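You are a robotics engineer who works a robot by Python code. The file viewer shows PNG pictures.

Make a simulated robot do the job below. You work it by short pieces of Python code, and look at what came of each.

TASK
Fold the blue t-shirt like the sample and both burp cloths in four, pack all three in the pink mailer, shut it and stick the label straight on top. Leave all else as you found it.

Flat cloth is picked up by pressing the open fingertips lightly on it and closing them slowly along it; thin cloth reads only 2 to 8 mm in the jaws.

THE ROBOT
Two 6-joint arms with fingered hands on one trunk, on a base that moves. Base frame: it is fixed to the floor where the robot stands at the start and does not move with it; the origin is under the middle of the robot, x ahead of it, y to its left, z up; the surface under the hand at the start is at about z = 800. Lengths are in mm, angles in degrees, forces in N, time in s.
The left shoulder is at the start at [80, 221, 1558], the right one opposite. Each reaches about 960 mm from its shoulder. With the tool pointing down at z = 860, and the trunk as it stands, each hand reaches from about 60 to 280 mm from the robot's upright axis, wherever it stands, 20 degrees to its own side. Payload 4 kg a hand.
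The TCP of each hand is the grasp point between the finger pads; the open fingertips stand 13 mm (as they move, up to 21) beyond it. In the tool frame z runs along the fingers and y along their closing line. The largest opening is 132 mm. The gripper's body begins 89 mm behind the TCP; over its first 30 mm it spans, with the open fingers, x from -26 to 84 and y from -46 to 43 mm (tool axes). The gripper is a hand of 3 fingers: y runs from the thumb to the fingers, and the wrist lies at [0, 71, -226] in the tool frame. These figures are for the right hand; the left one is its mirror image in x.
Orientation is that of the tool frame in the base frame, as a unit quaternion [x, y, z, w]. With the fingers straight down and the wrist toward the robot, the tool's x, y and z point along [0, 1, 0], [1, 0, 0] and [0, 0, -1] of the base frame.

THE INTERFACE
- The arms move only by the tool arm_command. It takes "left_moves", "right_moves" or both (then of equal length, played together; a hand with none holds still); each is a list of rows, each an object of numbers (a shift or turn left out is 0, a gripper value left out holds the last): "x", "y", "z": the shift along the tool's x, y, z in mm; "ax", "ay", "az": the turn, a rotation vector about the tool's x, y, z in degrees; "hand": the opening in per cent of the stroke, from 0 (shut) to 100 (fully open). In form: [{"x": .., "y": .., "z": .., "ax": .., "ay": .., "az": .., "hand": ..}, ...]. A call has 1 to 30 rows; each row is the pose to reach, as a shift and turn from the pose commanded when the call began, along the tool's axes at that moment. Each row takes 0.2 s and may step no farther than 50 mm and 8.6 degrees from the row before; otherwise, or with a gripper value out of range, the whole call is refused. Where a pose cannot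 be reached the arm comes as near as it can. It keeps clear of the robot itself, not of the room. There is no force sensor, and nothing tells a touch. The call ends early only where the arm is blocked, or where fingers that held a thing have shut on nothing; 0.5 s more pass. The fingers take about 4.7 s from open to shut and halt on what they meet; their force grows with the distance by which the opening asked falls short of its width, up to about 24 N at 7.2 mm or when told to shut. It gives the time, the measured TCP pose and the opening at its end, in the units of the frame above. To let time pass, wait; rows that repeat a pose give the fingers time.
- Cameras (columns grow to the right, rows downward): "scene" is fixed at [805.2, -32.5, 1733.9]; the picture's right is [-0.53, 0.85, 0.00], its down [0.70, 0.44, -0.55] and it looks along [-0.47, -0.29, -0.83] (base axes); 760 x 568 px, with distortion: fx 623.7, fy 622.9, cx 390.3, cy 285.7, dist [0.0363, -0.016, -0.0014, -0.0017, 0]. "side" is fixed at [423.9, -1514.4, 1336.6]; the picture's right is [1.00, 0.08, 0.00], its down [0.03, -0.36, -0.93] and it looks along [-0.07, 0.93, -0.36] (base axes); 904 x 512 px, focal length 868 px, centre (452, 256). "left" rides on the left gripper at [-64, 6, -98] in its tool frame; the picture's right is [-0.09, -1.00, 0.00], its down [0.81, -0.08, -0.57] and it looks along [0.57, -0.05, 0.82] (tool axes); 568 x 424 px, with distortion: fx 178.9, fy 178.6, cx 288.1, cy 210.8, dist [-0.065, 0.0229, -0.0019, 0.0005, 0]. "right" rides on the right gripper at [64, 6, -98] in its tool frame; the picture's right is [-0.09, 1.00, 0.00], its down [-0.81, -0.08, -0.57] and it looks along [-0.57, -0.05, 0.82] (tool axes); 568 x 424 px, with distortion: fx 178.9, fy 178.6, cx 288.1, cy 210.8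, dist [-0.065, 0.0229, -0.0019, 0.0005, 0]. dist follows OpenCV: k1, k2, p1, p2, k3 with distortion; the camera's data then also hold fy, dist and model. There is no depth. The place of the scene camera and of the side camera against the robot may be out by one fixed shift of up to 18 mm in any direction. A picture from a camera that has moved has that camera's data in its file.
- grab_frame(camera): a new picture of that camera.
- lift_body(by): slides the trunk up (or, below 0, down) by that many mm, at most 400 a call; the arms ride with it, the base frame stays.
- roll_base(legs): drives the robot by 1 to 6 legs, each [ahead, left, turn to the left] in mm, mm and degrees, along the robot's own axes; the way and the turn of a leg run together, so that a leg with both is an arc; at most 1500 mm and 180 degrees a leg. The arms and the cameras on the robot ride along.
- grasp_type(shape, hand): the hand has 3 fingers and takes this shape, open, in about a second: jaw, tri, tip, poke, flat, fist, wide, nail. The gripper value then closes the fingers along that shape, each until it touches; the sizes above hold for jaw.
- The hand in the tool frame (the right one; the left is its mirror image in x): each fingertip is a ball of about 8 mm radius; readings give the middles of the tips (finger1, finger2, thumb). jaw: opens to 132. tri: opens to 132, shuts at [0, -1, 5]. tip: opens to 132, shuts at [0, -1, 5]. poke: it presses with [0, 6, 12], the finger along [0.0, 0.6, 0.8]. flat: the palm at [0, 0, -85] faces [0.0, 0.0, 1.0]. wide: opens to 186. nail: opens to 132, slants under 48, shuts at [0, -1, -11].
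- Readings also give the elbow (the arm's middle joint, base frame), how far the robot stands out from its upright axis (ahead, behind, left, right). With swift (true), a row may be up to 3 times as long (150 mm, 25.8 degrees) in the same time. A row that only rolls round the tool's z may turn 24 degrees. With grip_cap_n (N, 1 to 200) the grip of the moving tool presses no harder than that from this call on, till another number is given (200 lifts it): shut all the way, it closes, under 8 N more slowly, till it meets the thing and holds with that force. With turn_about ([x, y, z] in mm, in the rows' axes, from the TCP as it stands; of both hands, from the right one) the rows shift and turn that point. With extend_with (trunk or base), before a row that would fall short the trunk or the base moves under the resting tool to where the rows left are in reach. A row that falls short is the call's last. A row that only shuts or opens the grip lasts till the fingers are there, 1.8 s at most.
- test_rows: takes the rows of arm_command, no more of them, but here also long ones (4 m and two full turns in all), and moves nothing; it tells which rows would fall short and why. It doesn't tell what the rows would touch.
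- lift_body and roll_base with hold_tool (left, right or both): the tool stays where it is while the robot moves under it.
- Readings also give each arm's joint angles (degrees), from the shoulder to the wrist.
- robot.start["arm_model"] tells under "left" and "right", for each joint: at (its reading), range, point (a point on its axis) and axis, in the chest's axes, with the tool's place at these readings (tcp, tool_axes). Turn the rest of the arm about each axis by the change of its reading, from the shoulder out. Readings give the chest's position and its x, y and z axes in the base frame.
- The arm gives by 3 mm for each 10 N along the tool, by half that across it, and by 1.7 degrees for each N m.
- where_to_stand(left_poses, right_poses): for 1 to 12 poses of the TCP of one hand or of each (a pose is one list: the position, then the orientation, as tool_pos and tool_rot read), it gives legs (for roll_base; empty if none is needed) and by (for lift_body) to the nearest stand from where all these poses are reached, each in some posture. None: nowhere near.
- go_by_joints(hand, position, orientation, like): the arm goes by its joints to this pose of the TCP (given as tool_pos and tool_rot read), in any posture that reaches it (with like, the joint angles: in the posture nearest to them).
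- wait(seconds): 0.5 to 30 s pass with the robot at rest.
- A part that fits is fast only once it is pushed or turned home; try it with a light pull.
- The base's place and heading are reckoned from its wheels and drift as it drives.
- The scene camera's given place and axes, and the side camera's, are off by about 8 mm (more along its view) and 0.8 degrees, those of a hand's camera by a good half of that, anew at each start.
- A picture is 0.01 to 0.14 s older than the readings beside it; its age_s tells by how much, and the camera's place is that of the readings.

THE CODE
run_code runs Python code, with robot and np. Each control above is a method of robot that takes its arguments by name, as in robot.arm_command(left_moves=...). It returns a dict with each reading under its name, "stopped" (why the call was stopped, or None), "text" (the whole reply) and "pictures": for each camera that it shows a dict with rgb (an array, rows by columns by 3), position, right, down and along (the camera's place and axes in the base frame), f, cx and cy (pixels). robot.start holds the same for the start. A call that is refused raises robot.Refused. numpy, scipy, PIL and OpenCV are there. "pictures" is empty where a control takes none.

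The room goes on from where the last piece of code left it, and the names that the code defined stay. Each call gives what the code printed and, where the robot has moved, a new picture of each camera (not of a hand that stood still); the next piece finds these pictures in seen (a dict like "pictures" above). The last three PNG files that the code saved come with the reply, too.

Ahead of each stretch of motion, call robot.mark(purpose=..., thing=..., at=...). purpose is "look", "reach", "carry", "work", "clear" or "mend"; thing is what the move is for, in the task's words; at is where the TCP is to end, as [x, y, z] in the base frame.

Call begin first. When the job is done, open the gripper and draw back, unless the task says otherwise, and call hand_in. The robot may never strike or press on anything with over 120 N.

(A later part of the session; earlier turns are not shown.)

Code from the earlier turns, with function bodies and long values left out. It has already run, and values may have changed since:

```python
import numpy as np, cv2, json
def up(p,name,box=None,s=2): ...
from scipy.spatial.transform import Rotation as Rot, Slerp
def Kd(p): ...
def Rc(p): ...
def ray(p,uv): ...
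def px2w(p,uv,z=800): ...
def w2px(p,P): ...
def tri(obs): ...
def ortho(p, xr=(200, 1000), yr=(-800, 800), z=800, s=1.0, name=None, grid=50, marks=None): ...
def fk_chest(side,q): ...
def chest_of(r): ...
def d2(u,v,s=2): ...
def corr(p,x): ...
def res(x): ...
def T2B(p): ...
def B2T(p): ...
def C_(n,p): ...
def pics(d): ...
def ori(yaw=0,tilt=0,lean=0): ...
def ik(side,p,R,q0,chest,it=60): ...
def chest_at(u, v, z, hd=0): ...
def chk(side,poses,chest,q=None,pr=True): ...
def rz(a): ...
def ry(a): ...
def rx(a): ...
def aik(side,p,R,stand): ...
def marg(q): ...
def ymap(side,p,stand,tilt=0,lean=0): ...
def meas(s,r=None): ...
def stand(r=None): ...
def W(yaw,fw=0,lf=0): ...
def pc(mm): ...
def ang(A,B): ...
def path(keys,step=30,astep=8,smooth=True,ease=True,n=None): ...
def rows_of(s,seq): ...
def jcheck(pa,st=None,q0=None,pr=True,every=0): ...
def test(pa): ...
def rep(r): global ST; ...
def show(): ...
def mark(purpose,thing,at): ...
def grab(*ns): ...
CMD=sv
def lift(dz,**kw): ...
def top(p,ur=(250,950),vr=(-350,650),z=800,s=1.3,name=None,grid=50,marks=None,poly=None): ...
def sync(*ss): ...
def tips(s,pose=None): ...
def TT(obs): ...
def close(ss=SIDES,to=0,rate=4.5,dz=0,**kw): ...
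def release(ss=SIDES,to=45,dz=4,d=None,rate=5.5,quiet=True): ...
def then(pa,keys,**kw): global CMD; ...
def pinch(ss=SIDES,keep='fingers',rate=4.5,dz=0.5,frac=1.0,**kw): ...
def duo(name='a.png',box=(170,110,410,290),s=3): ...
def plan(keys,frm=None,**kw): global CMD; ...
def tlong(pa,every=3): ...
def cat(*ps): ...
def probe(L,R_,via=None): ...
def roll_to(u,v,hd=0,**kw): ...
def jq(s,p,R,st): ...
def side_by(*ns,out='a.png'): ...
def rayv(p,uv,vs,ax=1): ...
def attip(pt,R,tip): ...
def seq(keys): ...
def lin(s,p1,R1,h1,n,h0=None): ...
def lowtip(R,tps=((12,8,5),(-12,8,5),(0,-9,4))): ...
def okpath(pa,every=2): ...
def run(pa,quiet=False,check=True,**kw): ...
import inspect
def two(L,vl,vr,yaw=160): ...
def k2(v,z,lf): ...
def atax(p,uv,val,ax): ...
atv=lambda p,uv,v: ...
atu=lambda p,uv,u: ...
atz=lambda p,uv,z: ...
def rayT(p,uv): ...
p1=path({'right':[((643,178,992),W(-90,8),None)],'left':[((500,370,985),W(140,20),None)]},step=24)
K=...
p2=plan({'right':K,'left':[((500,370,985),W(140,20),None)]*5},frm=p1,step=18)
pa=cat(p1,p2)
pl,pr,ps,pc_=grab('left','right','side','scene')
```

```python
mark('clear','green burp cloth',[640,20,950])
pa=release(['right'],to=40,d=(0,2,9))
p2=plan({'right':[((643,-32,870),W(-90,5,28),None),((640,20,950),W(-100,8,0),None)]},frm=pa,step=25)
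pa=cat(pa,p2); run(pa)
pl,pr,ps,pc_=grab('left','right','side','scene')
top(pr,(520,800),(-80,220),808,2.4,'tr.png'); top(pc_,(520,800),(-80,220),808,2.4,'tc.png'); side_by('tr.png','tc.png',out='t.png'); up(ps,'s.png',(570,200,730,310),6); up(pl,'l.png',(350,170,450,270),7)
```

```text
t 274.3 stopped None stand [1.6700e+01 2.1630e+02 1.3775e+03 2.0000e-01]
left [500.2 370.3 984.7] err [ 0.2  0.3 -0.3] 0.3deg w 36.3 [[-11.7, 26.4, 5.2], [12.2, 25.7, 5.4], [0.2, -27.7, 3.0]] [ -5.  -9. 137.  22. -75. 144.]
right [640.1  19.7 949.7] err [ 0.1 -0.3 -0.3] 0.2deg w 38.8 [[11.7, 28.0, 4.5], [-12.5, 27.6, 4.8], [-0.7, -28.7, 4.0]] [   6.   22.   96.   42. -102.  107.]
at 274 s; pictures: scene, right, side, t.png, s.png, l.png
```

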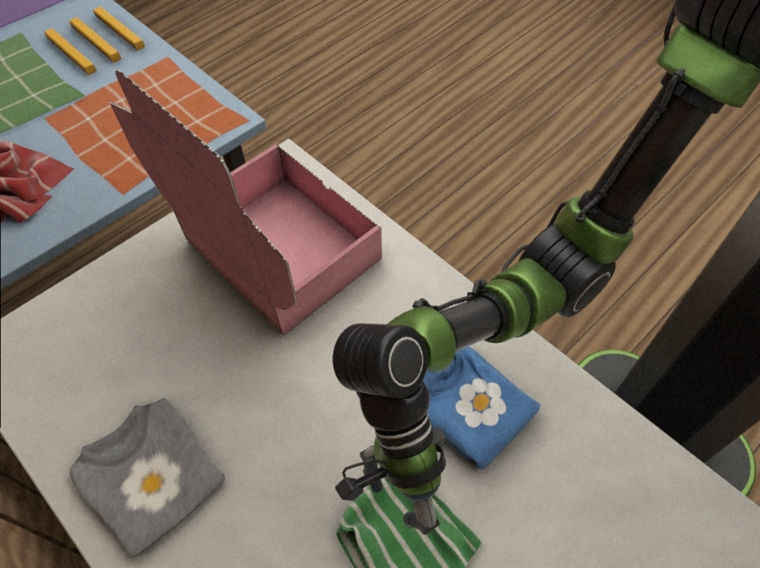

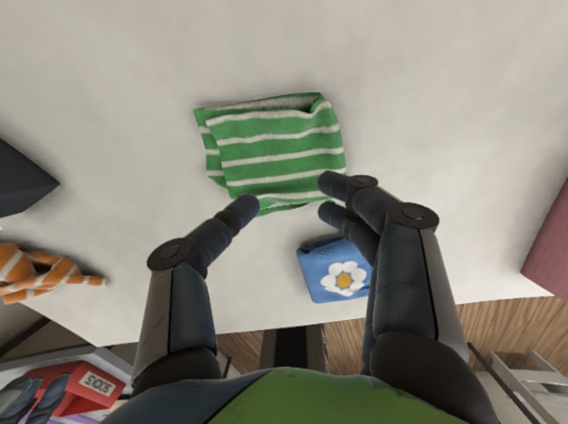

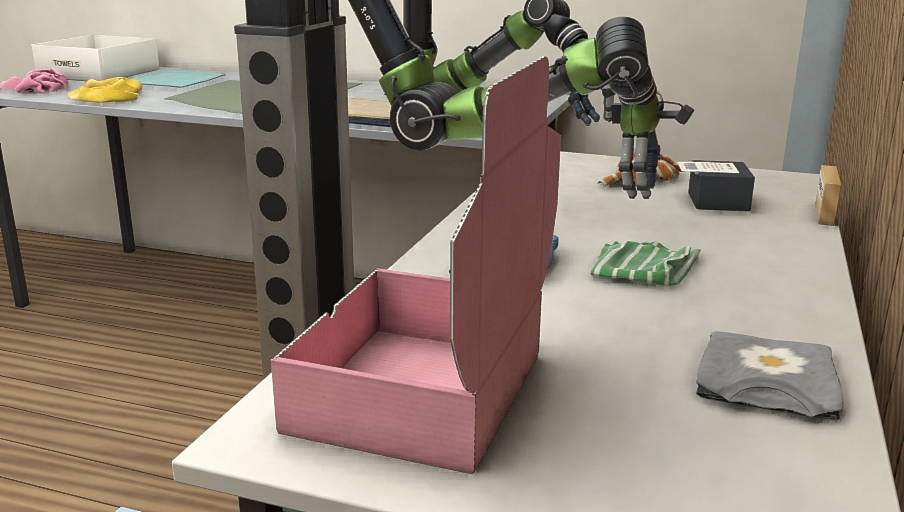

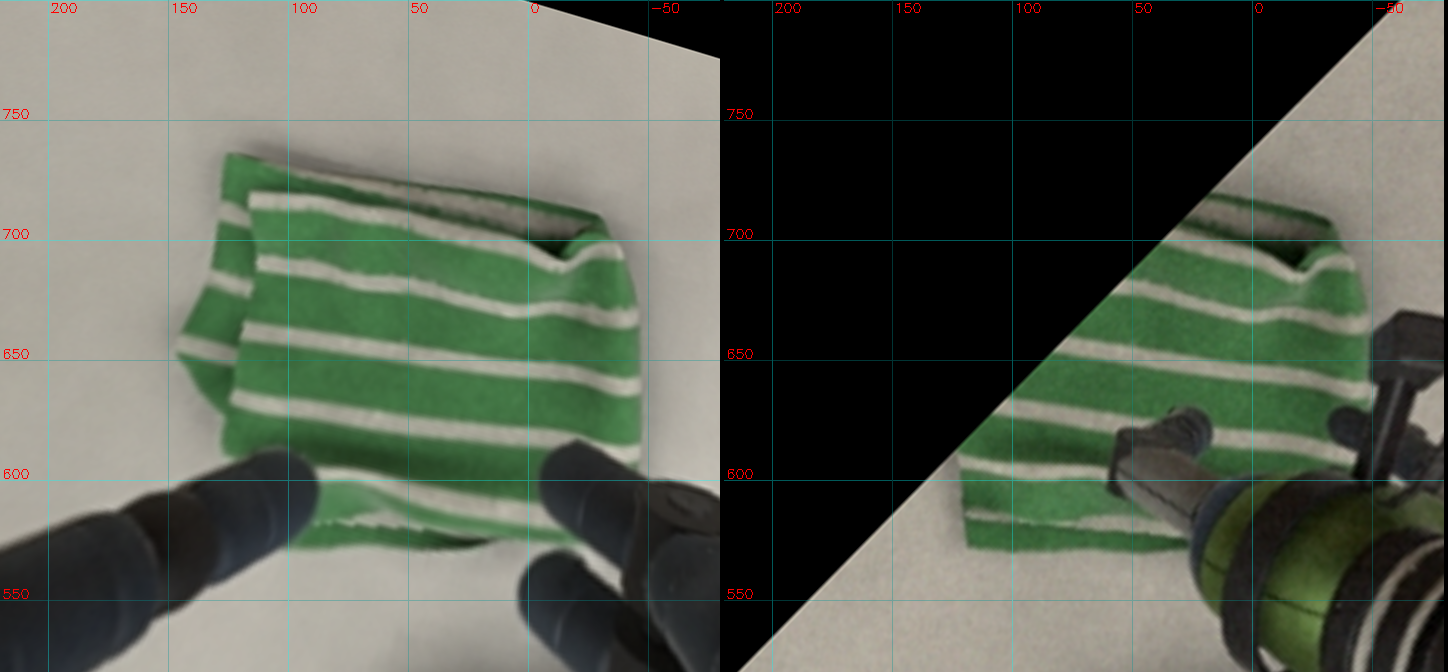

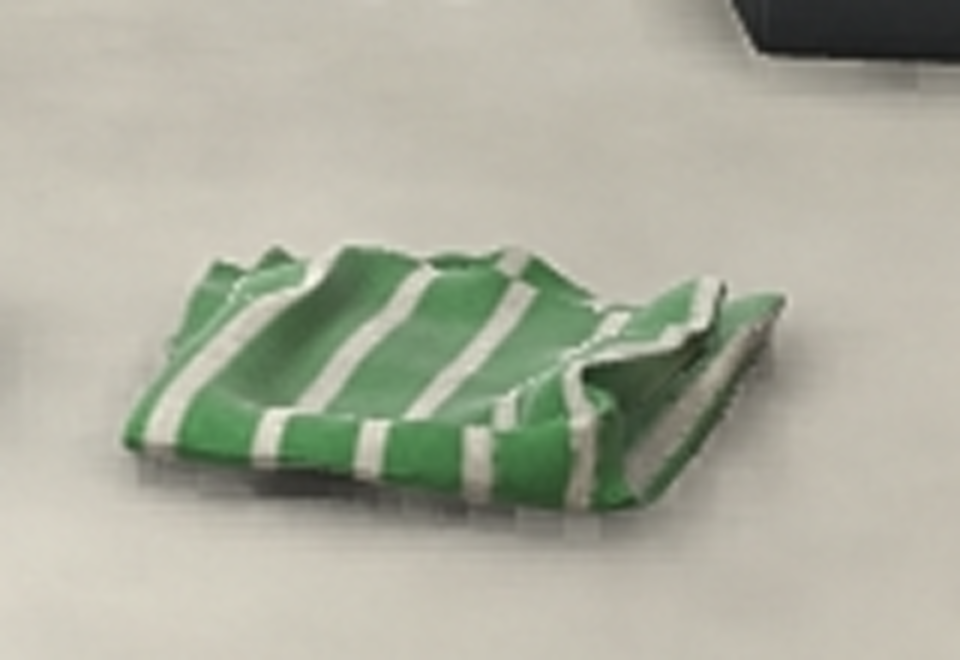

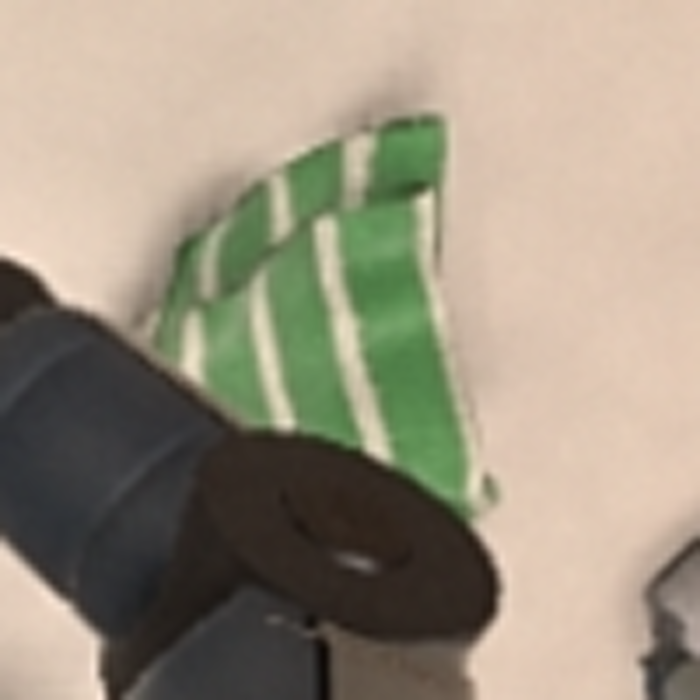

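```python
mark('reach','orange burp cloth',[520,520,960])
lift(100)
pa=path({'left':[((525,520,965),W(140,8),pc(46))],'right':[((560,180,1030),W(-125,15),None)]},step=30)
run(pa)
pl,pr,ps=grab('left','right','side')
up(pl,'l.png',(150,20,420,290),4); top(pl,(430,720),(440,700),815,3,'t.png'); up(ps,'s.png',(590,135,700,200),9)
O1=(pl,pr,ps)
```

```text
t 276.0 stopped None stand [1.6700e+01 2.1630e+02 1.4784e+03 2.0000e-01]
left [ 499.1  370.4 1084. ] err [-0.9  0.4 -1. ] 0.3deg w 36.3 [[-11.7, 26.4, 5.2], [12.2, 25.7, 5.4], [0.2, -27.7, 3.0]] [ -5.  -9. 136.  22. -74. 144.]
right [ 639.6   19.6 1049.4] err [-0.4 -0.4 -0.6] 0.3deg w 38.8 [[11.7, 28.0, 4.5], [-12.5, 27.6, 4.8], [-0.7, -28.7, 4.0]] [   6.   22.   96.   42. -102.  107.]
t 278.8 stopped None stand [1.6700e+01 2.1630e+02 1.4781e+03 2.0000e-01]
left [525.6 520.8 964.2] err [ 0.6  0.8 -0.8] 0.3deg w 45.3 [[-12.5, 31.4, 5.5], [12.5, 31.6, 4.9], [0.0, -31.6, 4.6]] [ 20.  -2. 111.  37. -81. 121.]
right [ 560.6  179.3 1029.4] err [ 0.6 -0.7 -0.6] 0.2deg w 38.8 [[11.7, 28.0, 4.5], [-12.5, 27.6, 4.8], [-0.7, -28.7, 4.0]] [-19.   4. 115.  20. -72. 141.]
at 279 s; pictures: scene, right, left, side, l.png, t.png, s.png
```

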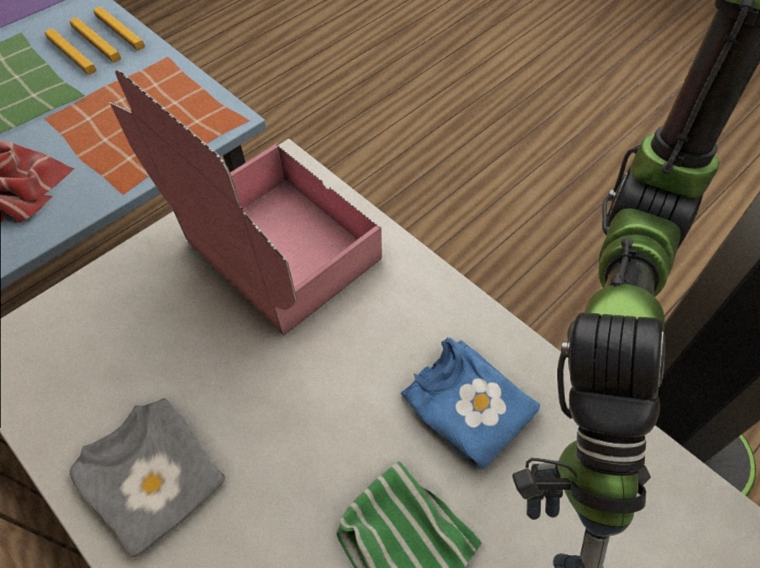

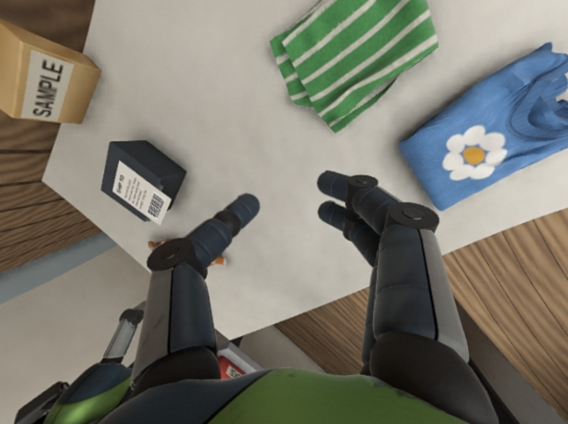

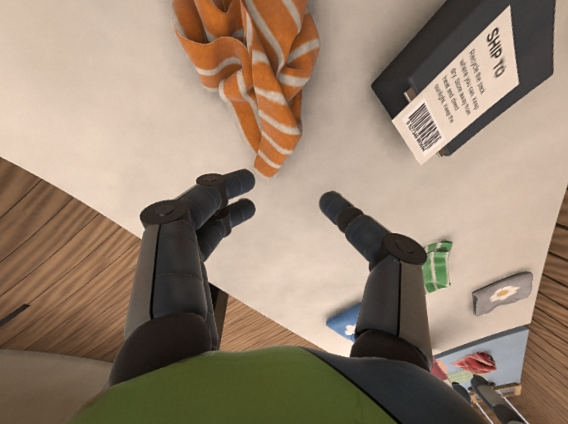

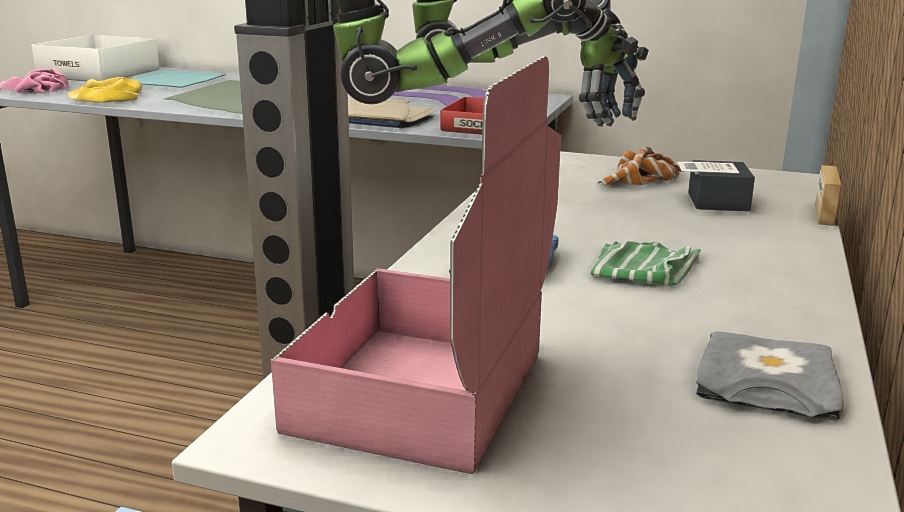

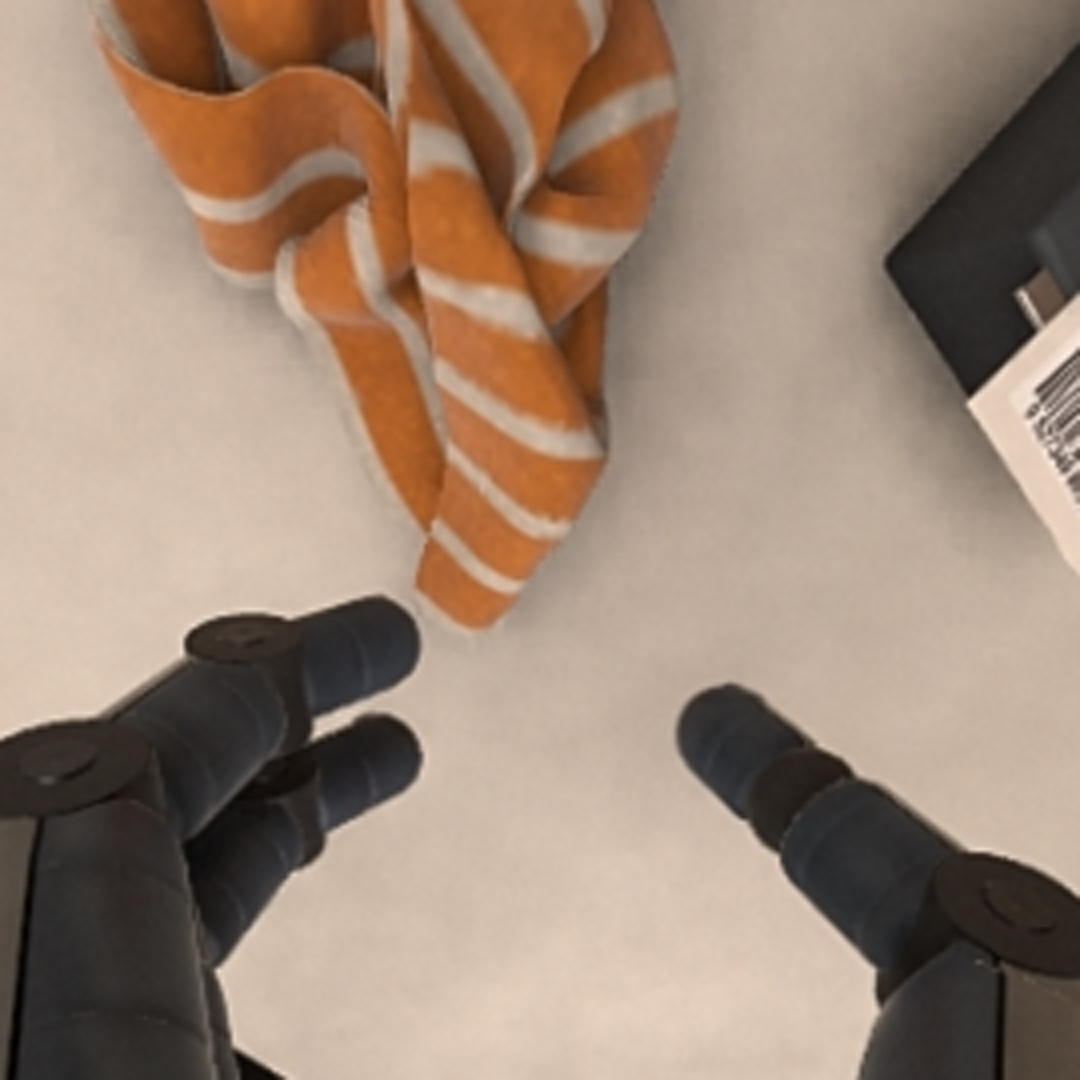

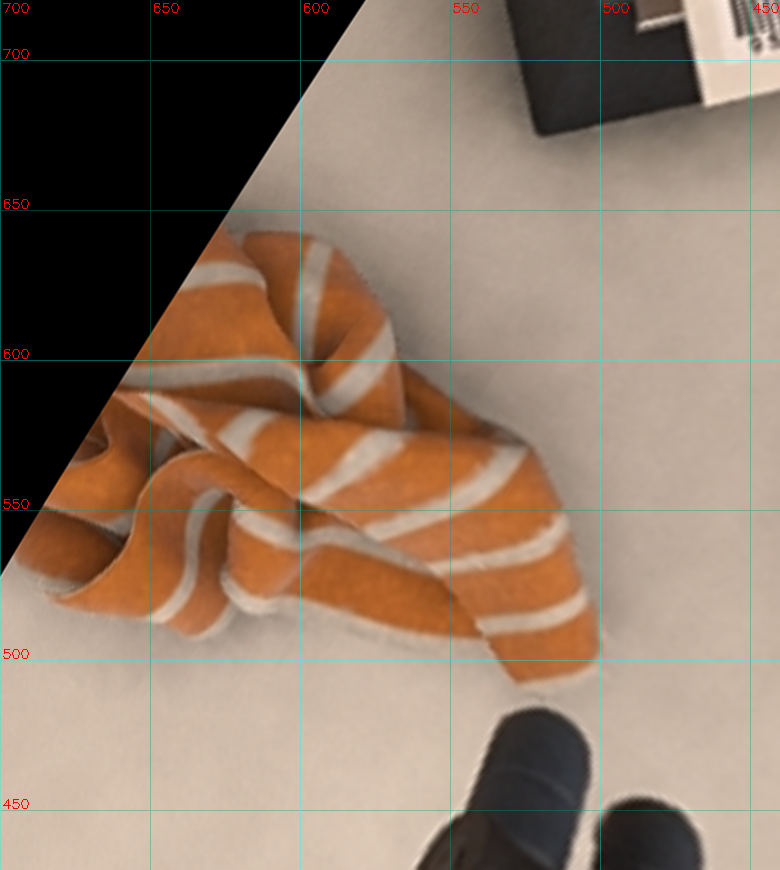

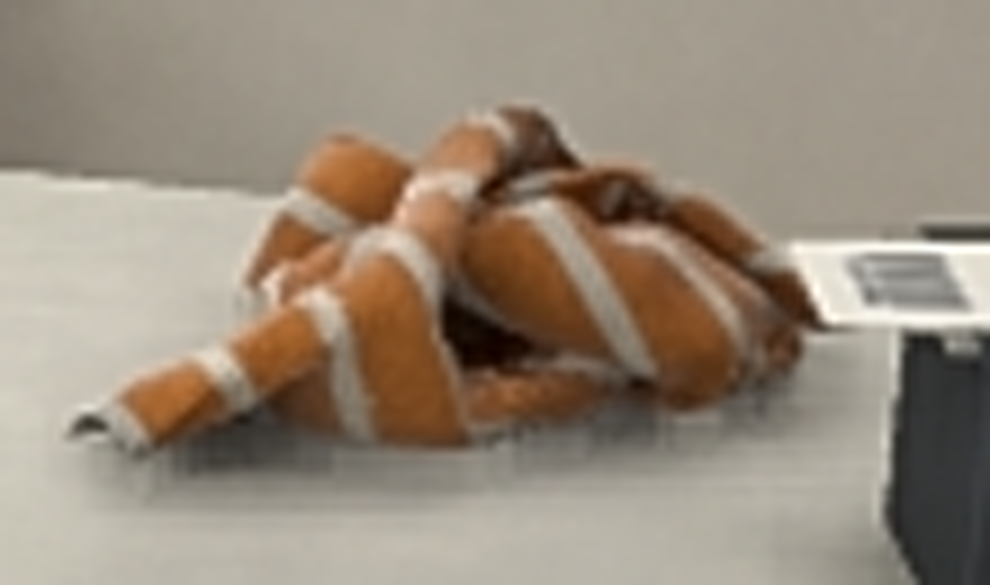

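```python
for a,b in (((253.5,167),(597.5,183)),((272.5,178.5),(605.5,185)),((258,151),(613,174)),((262,134),(624,167.5)),((259,110),(632,161))):
    print(TT([(pl,a),(ps,b)]))
print(atz(pl,(253.5,167),803),atz(pl,(272.5,178.5),803),atz(pl,(281,167),808))
```

```text
(array([485.6, 523.1, 797.8]), [2.2, 2.2])
(array([503.4, 493.8, 804.3]), [2.7, 2.7])
(array([512.7, 540.6, 817.7]), [1.3, 1.3])
(array([532.8, 555.5, 830.9]), [2.6, 2.6])
(array([546.7, 577.9, 841.5]), [2.5, 2.5])
[489.1 524.4 803. ] [500.5 493.  803. ] [522.2 501.1 808. ]
at 279 s; pictures: none, as the robot has not moved
```

```python
mark('reach','orange burp cloth',[505,514,815])
pa=path({'left':[((506,515,865),W(113,2),pc(45)),((505,514,815.5),W(112,0),None)]},step=22)
run(pa)
pl,=grab('left'); up(pl,'r0.png',(150,70,430,290),3)
pinch(['left'],keep=None,dz=-2.5)
pl,=grab('left'); up(pl,'r1.png',(150,70,430,290),3); side_by('r0.png','r1.png',out='t.png')
```

```text
t 280.8 stopped None stand [1.6700e+01 2.1630e+02 1.4782e+03 2.0000e-01]
left [506.2 515.  815.5] err [1.2 1.  0. ] 0.4deg w 45.3 [[-11.3, 29.2, 4.4], [12.5, 31.6, 4.9], [0.0, -31.6, 4.6]] [ 20.   4.  81.  40. -86.  88.]
right [ 560.5  179.2 1029.5] err [ 0.5 -0.8 -0.5] 0.2deg w 38.8 [[11.7, 28.0, 4.5], [-12.5, 27.6, 4.8], [-0.7, -28.7, 4.0]] [-19.   4. 115.  20. -72. 141.]
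t 283.3 stopped None stand [1.6700e+01 2.1630e+02 1.4782e+03 2.0000e-01]
left [506.2 514.3 813.4] err [1.2 0.3 0.4] 0.4deg w 9.0 [[-11.8, 8.1, 3.2], [12.5, 7.2, 3.8], [0.8, -4.6, -0.2]] [ 20.   4.  80.  40. -85.  88.]
right [ 560.4  179.1 1029.4] err [ 0.4 -0.9 -0.6] 0.2deg w 38.8 [[11.7, 28.0, 4.5], [-12.5, 27.6, 4.8], [-0.7, -28.7, 4.0]] [-19.   4. 115.  20. -72. 141.]
at 283 s; pictures: scene, left, side, t.png
```

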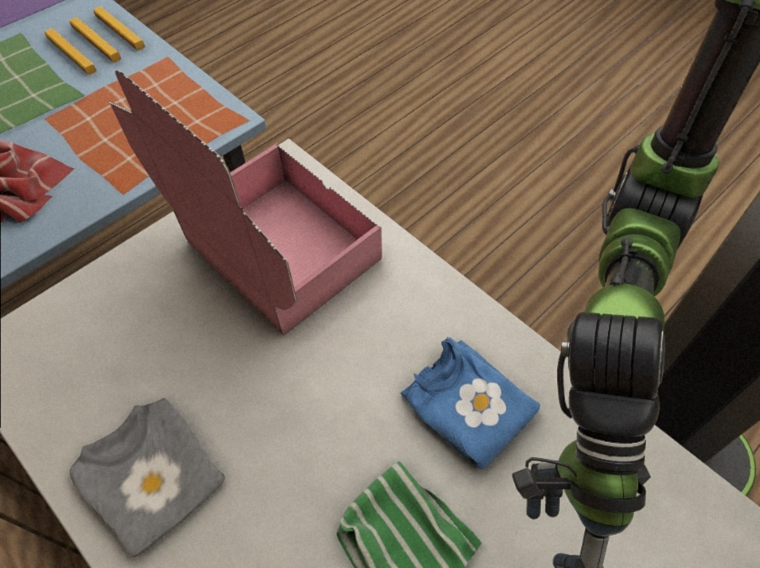

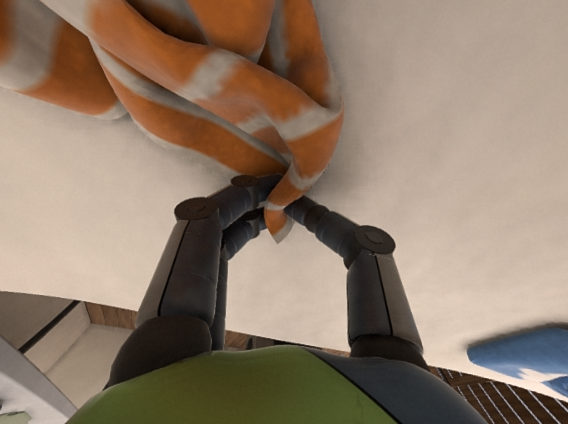

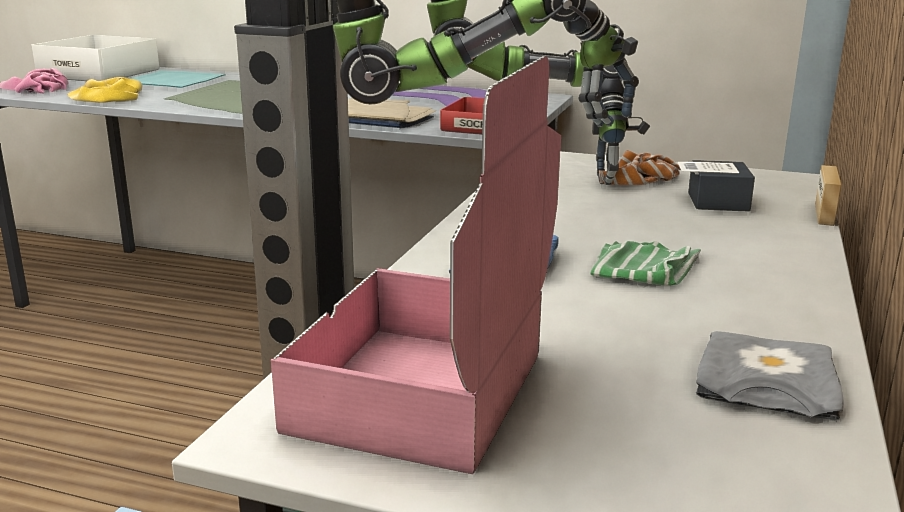

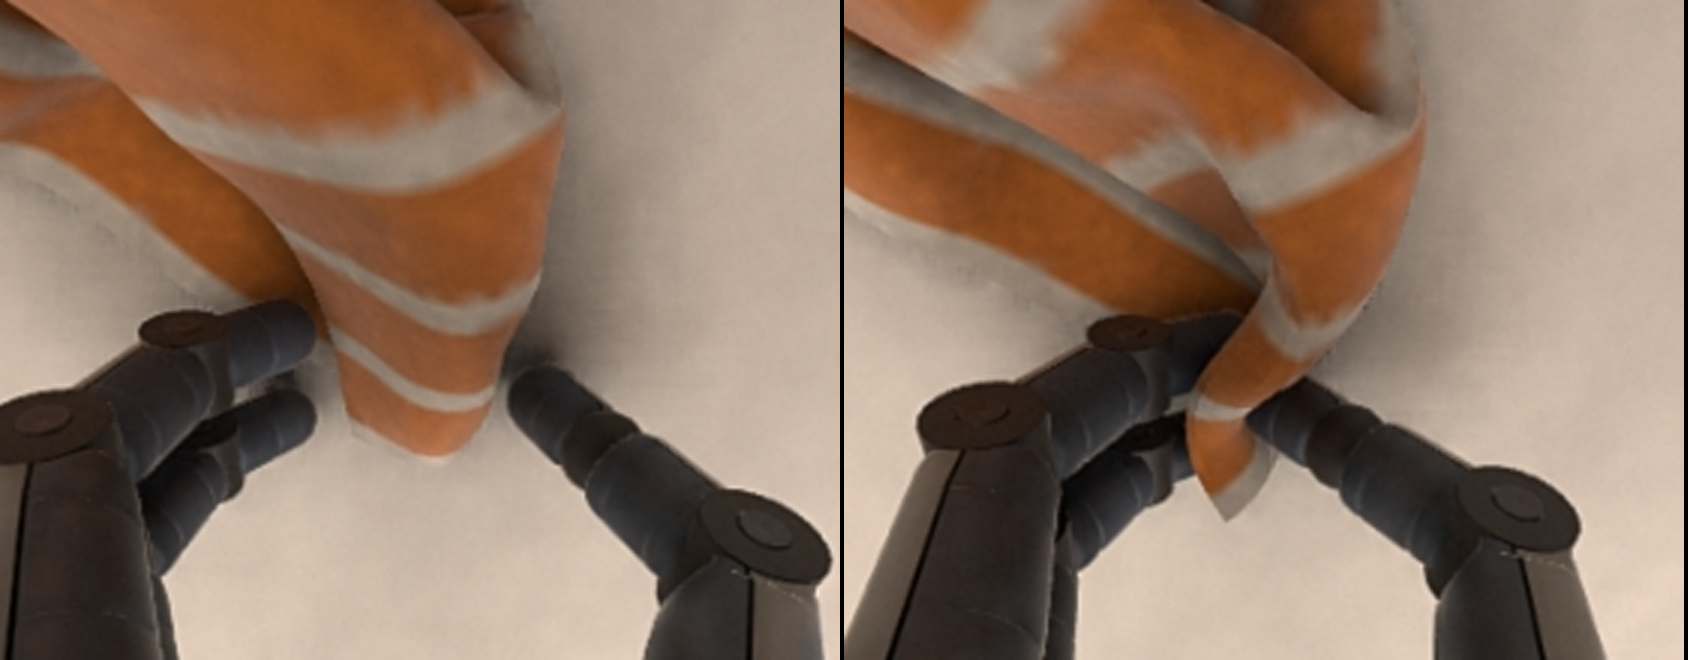

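```python
show(); print(CMD['left'][0],CMD['left'][2])
s0=stand()
for ch in (1478,1580):
  st=(s0[0],s0[1],ch,s0[3])
  for p,R in (((520,520,1050),W(115,15)),((490,450,1200),W(120,35)),((470,380,1270),W(125,50)),((470,380,1270),W(150,50)),((470,380,1270),W(90,50))):
    print(ch,p,jq('left',np.array(p,float),R,st))
```

```text
t 283.3 stopped None stand [1.6700e+01 2.1630e+02 1.4782e+03 2.0000e-01]
left [506.2 514.3 813.4] err [1.2 0.3 0.4] 0.4deg w 9.0 [[-11.8, 8.1, 3.2], [12.5, 7.2, 3.8], [0.8, -4.6, -0.2]] [ 20.   4.  80.  40. -85.  88.]
right [ 560.4  179.1 1029.4] err [ 0.4 -0.9 -0.6] 0.2deg w 38.8 [[11.7, 28.0, 4.5], [-12.5, 27.6, 4.8], [-0.7, -28.7, 4.0]] [-19.   4. 115.  20. -72. 141.]
[505. 514. 813.] 0.0
1478 (520, 520, 1050) (array([  23.,    3.,  120.,   47., -102.,  106.]), 295)
1478 (490, 450, 1200) (array([ 17.,  -2., 148.,  48., -95., 119.]), 450)
1478 (470, 380, 1270) (array([  0.,  -9., 161.,  33., -78., 125.]), 524)
1478 (470, 380, 1270) (array([ -8., -15., 161.,  13., -60., 150.]), 525)
1478 (470, 380, 1270) (array([   4.,    2.,  159.,   45., -107.,  103.]), 511)
1580 (520, 520, 1050) (array([ 23.,  -2., 107.,  46., -90.,  93.]), 235)
1580 (490, 450, 1200) (array([ 17., -15., 138.,  49., -80., 102.]), 394)
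1580 (470, 380, 1270) (array([  0., -27., 150.,  40., -55., 107.]), 459)
1580 (470, 380, 1270) (array([ -8., -30., 149.,  20., -34., 140.]), 454)
1580 (470, 380, 1270) (array([  4., -18., 150.,  43., -86.,  83.]), 462)
at 283 s; pictures: none, as the robot has not moved
```

```python
mark('carry','orange burp cloth',[570,350,1250])
st=(s0[0],s0[1],1580,s0[3])
for p,R in (((570,350,1250),W(120,40)),((600,350,1250),W(120,40)),((570,350,1250),W(150,40))): print(jq('left',np.array(p,float),R,st))
lift(100)
pa=path({'left':[((530,530,1050),W(118,14),None),((555,480,1190),W(125,30),None),((575,350,1250),W(135,38),None)],
         'right':[((560,130,1100),W(-125,18),None),((555,80,1070),W(-125,20,10),None),((550,50,1050),W(-125,20,20),None)]},step=30)
jcheck(pa); run(pa); robot.wait(seconds=1.0)
pl,pr,ps,pc_=grab('left','right','side','scene'); up(ps,'s.png',(520,0,760,260),4); up(pr,'r.png',(60,150,400,424),3)
```

```text
(array([ -5.,  -3., 134.,  31., -70., 118.]), 370)
(array([ -5.,   1., 129.,  32., -70., 117.]), 344)
(array([-11.,  -7., 135.,  11., -52., 152.]), 375)
t 285.2 stopped None stand [1.6700e+01 2.1630e+02 1.5776e+03 2.0000e-01]
left [506.3 514.7 911.8] err [ 1.3  0.7 -1.2] 0.4deg w 7.1 [[-11.8, 8.1, 3.2], [11.9, 7.9, 2.7], [0.2, -4.1, 0.4]] [ 20.   4.  80.  41. -85.  87.]
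right [ 561.2  179.1 1129.4] err [ 1.2 -0.9 -0.6] 0.2deg w 38.8 [[11.7, 28.0, 4.5], [-12.5, 27.6, 4.8], [-0.7, -28.7, 4.0]] [-19.   4. 115.  20. -72. 141.]
left 16 rows; reach margin 134 joint margin 13 (row 14) max jump 7 end [ -7.  -3. 134.  23. -63. 134.]
right 16 rows; reach margin 219 joint margin 31 (row 0) max jump 4 end [ 12.  -5. 104.  63. -70. 104.]
t 289.3 stopped None stand [1.6700e+01 2.1630e+02 1.5776e+03 2.0000e-01]
left [ 574.5  350.1 1250.2] err [-0.5  0.1  0.2] 0.2deg w 7.1 [[-11.8, 8.1, 3.2], [13.0, 7.8, 3.1], [0.2, -4.1, 0.4]] [ -7.  -4. 135.  23. -63. 134.]
right [ 550.5   48.1 1049.8] err [ 0.5 -1.9 -0.2] 0.3deg w 38.8 [[11.7, 28.0, 4.5], [-12.5, 27.6, 4.8], [-0.7, -28.7, 4.0]] [ 13.  -6. 104.  63. -70. 104.]
at 294 s; pictures: scene, right, left, side, s.png, r.png
```

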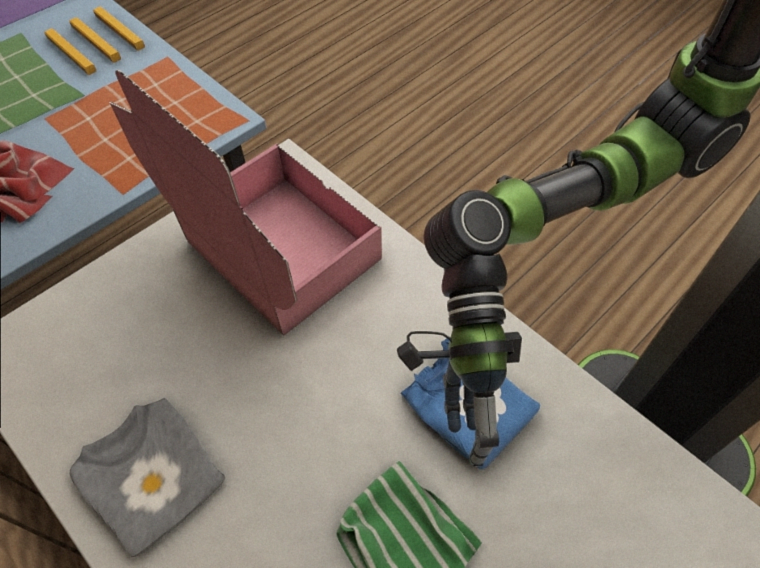

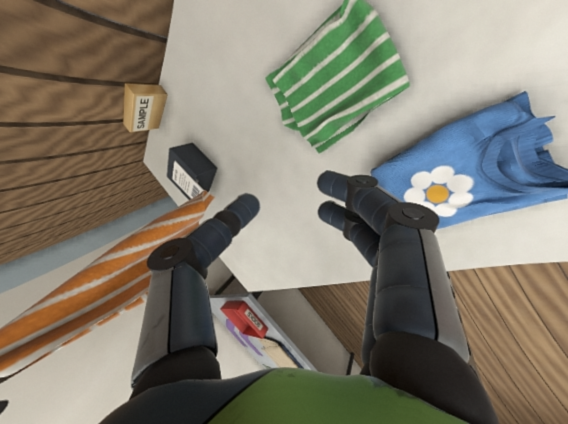

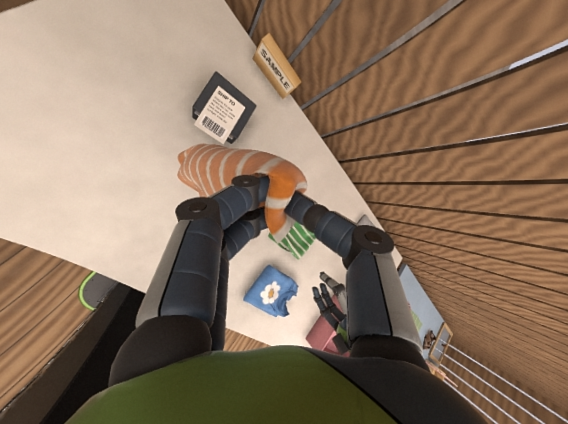

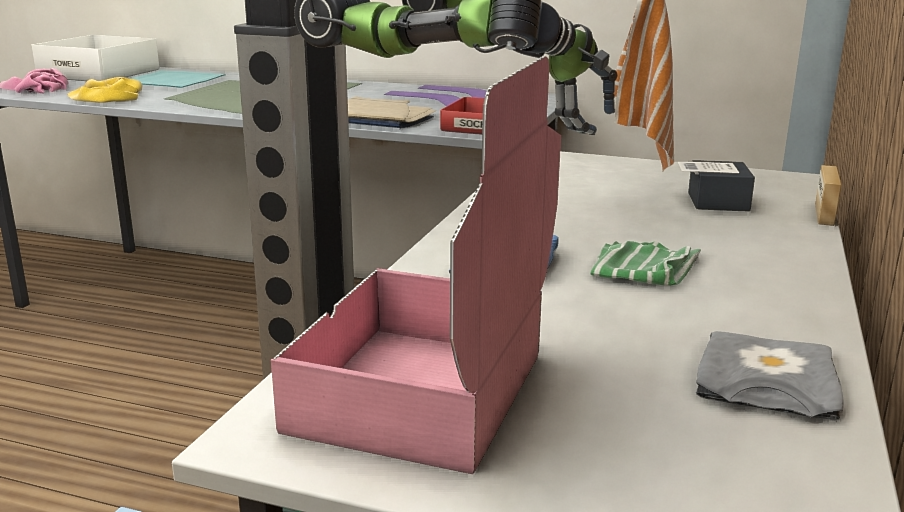

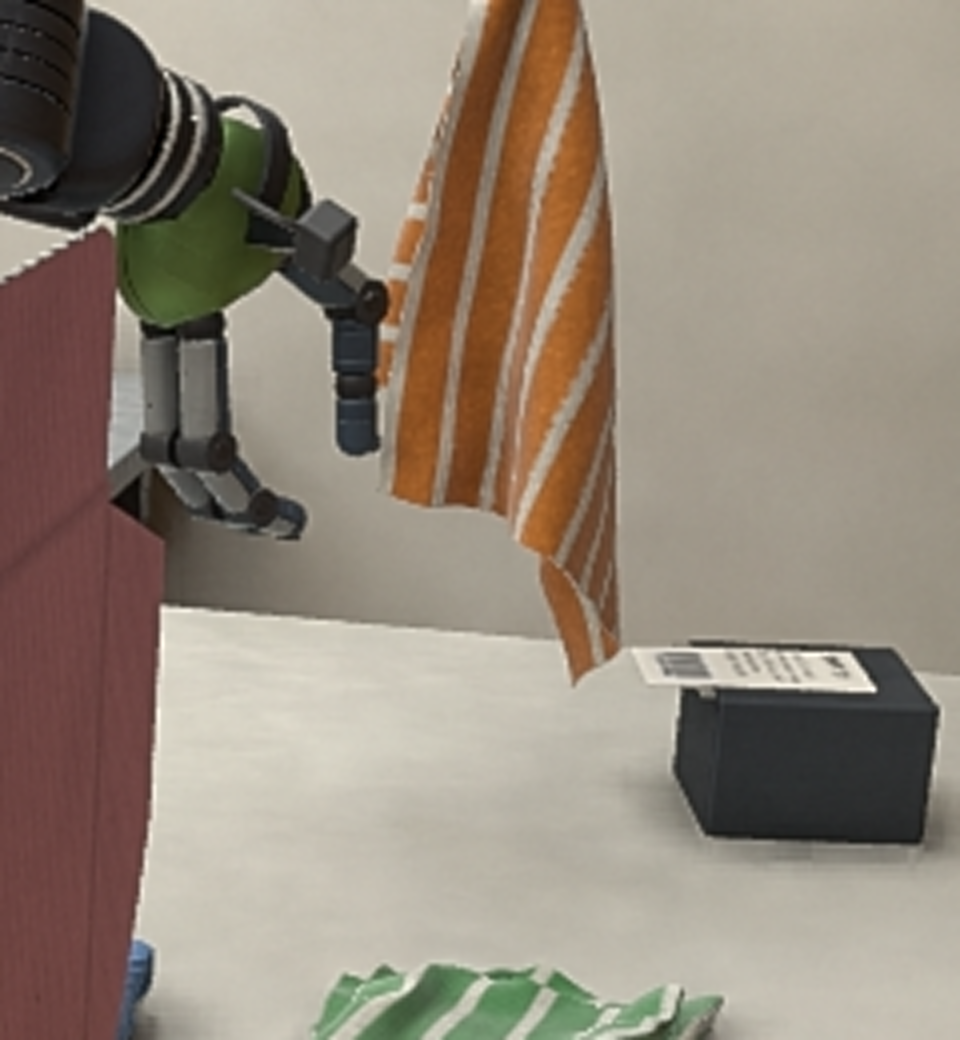

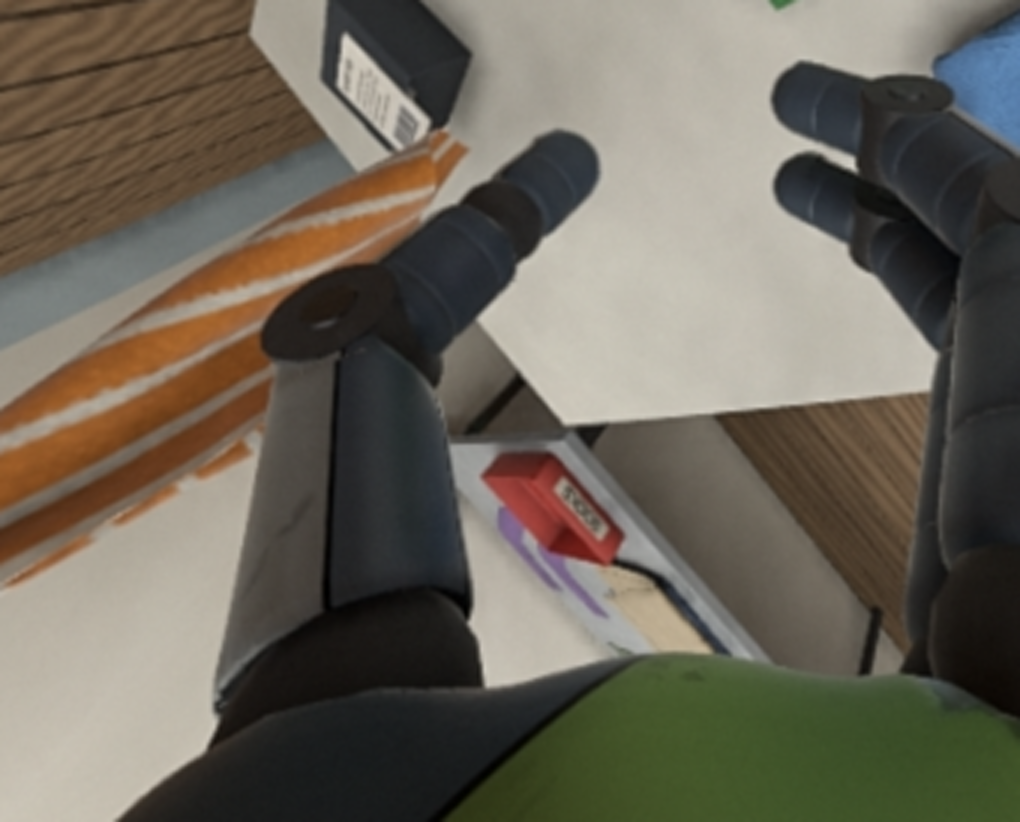

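```python
def ray_plane(p1,uv,p2,uva,uvb):
    o,d=rayT(p1,uv); o2,a=rayT(p2,uva); _,b=rayT(p2,uvb); n=np.cross(a,b)
    return (o+d*((o2-o)@n)/(d@n)).round(1)
print('B',ray_plane(ps,(615,122),pr,(150,277),(90,322)))
print('white edge higher',ray_plane(ps,(620,80),pr,(150,277),(90,322)),ray_plane(ps,(631,35),pr,(150,277),(90,322)))
print('D',TT([(ps,(663.5,171)),(pr,(215.5,199.5))]))
print('C',ray_plane(ps,(613.5,96),pr,(144,300),(64,345)))
def Hd(head,el,roll=0,side='right'):
    """level hand pointing at heading (deg from +u), elevation el; roll 0 = camera down (right) """
    z=np.array([np.cos(np.radians(el))*np.cos(np.radians(head)),np.cos(np.radians(el))*np.sin(np.radians(head)),np.sin(np.radians(el))])
    dn=np.array([0,0,-1.]); x=dn-z*(dn@z); x/=np.linalg.norm(x)
    if side=='left': x=-x
    R=np.c_[x,np.cross(z,x),z]
    return R@Rot.from_rotvec([0,0,roll],degrees=True).as_matrix()
print(W(-160,0,0).round(2)); print(W(-180,0,90).round(2)); print(Hd(90,0).round(2))
st=stand()
for head in (0,20,40,60,90):
    print(head,[jq('right',np.array([540,320,1000.]),Hd(head,el),st) for el in (-30,-10,10)])
for a in (0,20,40,60):
    print('L',a,jq('left',np.array([575,350,1250.]),rz(a)@CMD['left'][1],st))
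up(pl,'l.png',(160,120,340,290),5)
```

```text
B [ 570.   121.9 1023.5]
white edge higher [ 567.5  163.2 1088.6] [ 564.1  286.6 1151.3]
D (array([632.5, 403.3, 869. ]), [3.3, 3.3])
C [508.2 503.4 998.7]
[[ 0.34 -0.94  0.  ]
 [-0.94 -0.34  0.  ]
 [ 0.    0.   -1.  ]]
[[ 0. -1.  0.]
 [-0. -0.  1.]
 [-1. -0. -0.]]
[[ 0. -1.  0.]
 [ 0.  0.  1.]
 [-1.  0.  0.]]
0 [(array([-58.,  16.,  61., -65., -96.,  -3.]), 63), (array([-61.,  22.,  38., -78., -96.,  25.]), 18), ('far', -44)]
20 [(array([-54.,   4.,  76., -69., -76., -16.]), 108), (array([-56.,   6.,  61., -88., -75.,  16.]), 64), ('far', -2)]
40 [(array([-46.,  -3.,  84., -68., -50., -29.]), 138), (array([ -46.,   -3.,   71., -100.,  -47.,   16.]), 92), (array([ -46.,    8.,   41., -127.,  -64.,   59.]), 23)]
60 [(array([-34.,  -5.,  86., -49., -22., -57.]), 145), (array([ -32.,   -4.,   72., -138.,  -18.,   45.]), 97), (array([ -32.,    6.,   44., -164.,  -49.,   84.]), 28)]
90 [(array([ -19.,    3.,   77.,   59.,  -29., -177.]), 113), (array([-15.,   7.,  59., 110., -36., 144.]), 60), ('far', -6)]
L 0 (array([ -7.,  -3., 134.,  23., -63., 134.]), 370)
L 20 (array([-19.,  -2., 133., -11., -61., 162.]), 362)
L 40 (array([ -28.,    4.,  126.,  -40.,  -69., -176.]), 328)
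L 60 (array([ -32.,   12.,  116.,  -59.,  -82., -162.]), 275)
at 294 s; pictures: l.png
```

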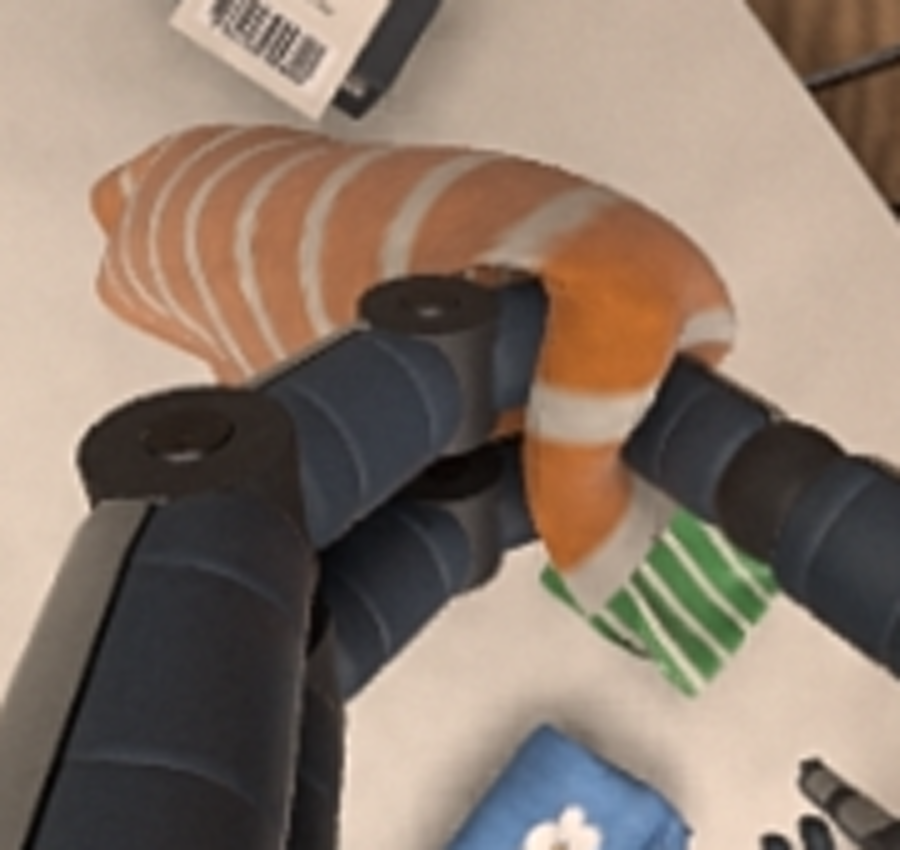

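```python
Hn=lambda h,e,r=0: Hd(h,e,180+r)
st=stand()
for head in (-10,10,30,50):
    print(head,[jq('right',np.array([540,310,1000.]),Hn(head,el),st) for el in (-40,-25,-10,5)])
print()
for y,f in ((0,30),(0,45),(-30,30),(-30,45)):
    print(y,f,[jq('right',np.array(p,float),W(y,f),st) for p in ((450,200,1080),(590,200,900),(440,200,830))])
st2=(st[0],st[1],1480,st[3])
for y,f in ((0,30),(0,45),(-30,30),(-30,45)):
    print(y,f,[jq('right',np.array(p,float),W(y,f),st2) for p in ((450,200,1080),(590,200,900),(440,200,830))])
```

```text
-10 [(array([-46.,  -0.,  87., -17., -28., 138.]), 147), (array([-51.,  -1.,  79., -66., -19., 177.]), 119), (array([ -53.,    2.,   66., -120.,  -27., -138.]), 78), (array([ -54.,    9.,   44., -146.,  -46., -120.]), 28)]
10 [(array([-37.,  -4.,  90.,  34., -33.,  78.]), 162), (array([-39.,  -6.,  84.,  58., -15.,  45.]), 138), (array([-41.,  -5.,  73., 146., -17., -52.]), 99), (array([-41.,   1.,  54., 166., -39., -82.]), 48)]
30 [(array([-27.,  -2.,  89.,  56., -55.,  47.]), 154), (array([-26.,  -5.,  83.,  75., -45.,  19.]), 134), (array([-26.,  -4.,  72., 102., -45., -17.]), 96), (array([-26.,   2.,  53., 124., -56., -50.]), 46)]
50 [(array([-19.,   5.,  81.,  61., -78.,  31.]), 127), (array([-17.,   2.,  75.,  74., -73.,   9.]), 107), (array([-15.,   4.,  63.,  89., -73., -15.]), 70), (array([-15.,  12.,  40., 102., -80., -42.]), 22)]

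0 30 [(array([ -34.,   -0.,  115.,    7., -123.,   37.]), 271), (array([-25.,  19.,  60.,   4., -88.,  24.]), 62), (array([-35.,   0.,  72.,   6., -80.,  34.]), 95)]
0 45 [(array([ -40.,   -8.,  120.,   -3., -107.,   39.]), 293), (array([-28.,  10.,  68.,  -2., -74.,  29.]), 84), (array([-41.,  -5.,  74.,  -4., -65.,  43.]), 101)]
-30 30 [(array([ -30.,   -5.,  119.,   20., -108.,   62.]), 289), (array([-21.,  15.,  65.,  20., -79.,  42.]), 74), (array([-31.,  -4.,  75.,  21., -68.,  49.]), 105)]
-30 45 [(array([-35., -13., 122.,  10., -91.,  60.]), 308), (array([-24.,   7.,  71.,  15., -63.,  41.]), 93), (array([-37.,  -9.,  76.,  13., -49.,  52.]), 108)]
0 30 [(array([ -34.,    7.,  125.,    9., -140.,   40.]), 321), (array([ -25.,   16.,   80.,    4., -105.,   26.]), 124), (array([-35.,  -4.,  93.,   6., -97.,  35.]), 172)]
0 45 [(array([ -40.,   -2.,  131.,   -4., -125.,   38.]), 352), (array([-28.,   8.,  88.,  -2., -91.,  28.]), 151), (array([-41., -10.,  96.,  -3., -82.,  42.]), 183)]
-30 30 [(array([ -30.,    3.,  129.,   24., -125.,   70.]), 342), (array([-21.,  12.,  84.,  20., -95.,  48.]), 138), (array([-31.,  -8.,  96.,  19., -84.,  54.]), 185)]
-30 45 [(array([ -35.,   -7.,  134.,   11., -109.,   63.]), 371), (array([-24.,   4.,  91.,  14., -80.,  46.]), 163), (array([-37., -14.,  98.,  11., -66.,  56.]), 193)]
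at 294 s; pictures: none, as the robot has not moved
```

```python
mark('reach','orange burp cloth',[445,270,1015])
pa=path({'left':[((575,345,1260),rz(15)@CMD['left'][1],None)],'right':[((445,270,1015),Hn(30,-22),pc(44))]},step=28)
jcheck(pa); run(pa); robot.wait(seconds=1.0)
pl,pr,ps=grab('left','right','side'); up(ps,'s.png',(520,0,760,260),4); up(pr,'r.png',(130,0,450,290),3.5)
```

```text
left 11 rows; reach margin 370 joint margin 12 (row 5) max jump 3 end [-17.  -1. 134.  -4. -62. 155.]
right 11 rows; reach margin 192 joint margin 40 (row 3) max jump 9 end [-28. -21.  98.  79. -42.  13.]
t 296.8 stopped None stand [1.6700e+01 2.1630e+02 1.5776e+03 2.0000e-01]
left [ 574.3  345.5 1259.9] err [-0.7  0.5 -0.1] 0.4deg w 7.1 [[-11.8, 8.1, 3.2], [13.0, 7.8, 3.1], [0.2, -4.1, 0.4]] [-17.  -2. 135.  -3. -62. 155.]
right [ 445.5  269.2 1014.8] err [ 0.5 -0.8 -0.2] 0.1deg w 42.2 [[11.6, 30.2, 6.1], [-12.0, 28.9, 5.2], [0.2, -29.4, 3.3]] [-28. -21.  98.  80. -42.  13.]
at 298 s; pictures: scene, right, left, side, s.png, r.png
```

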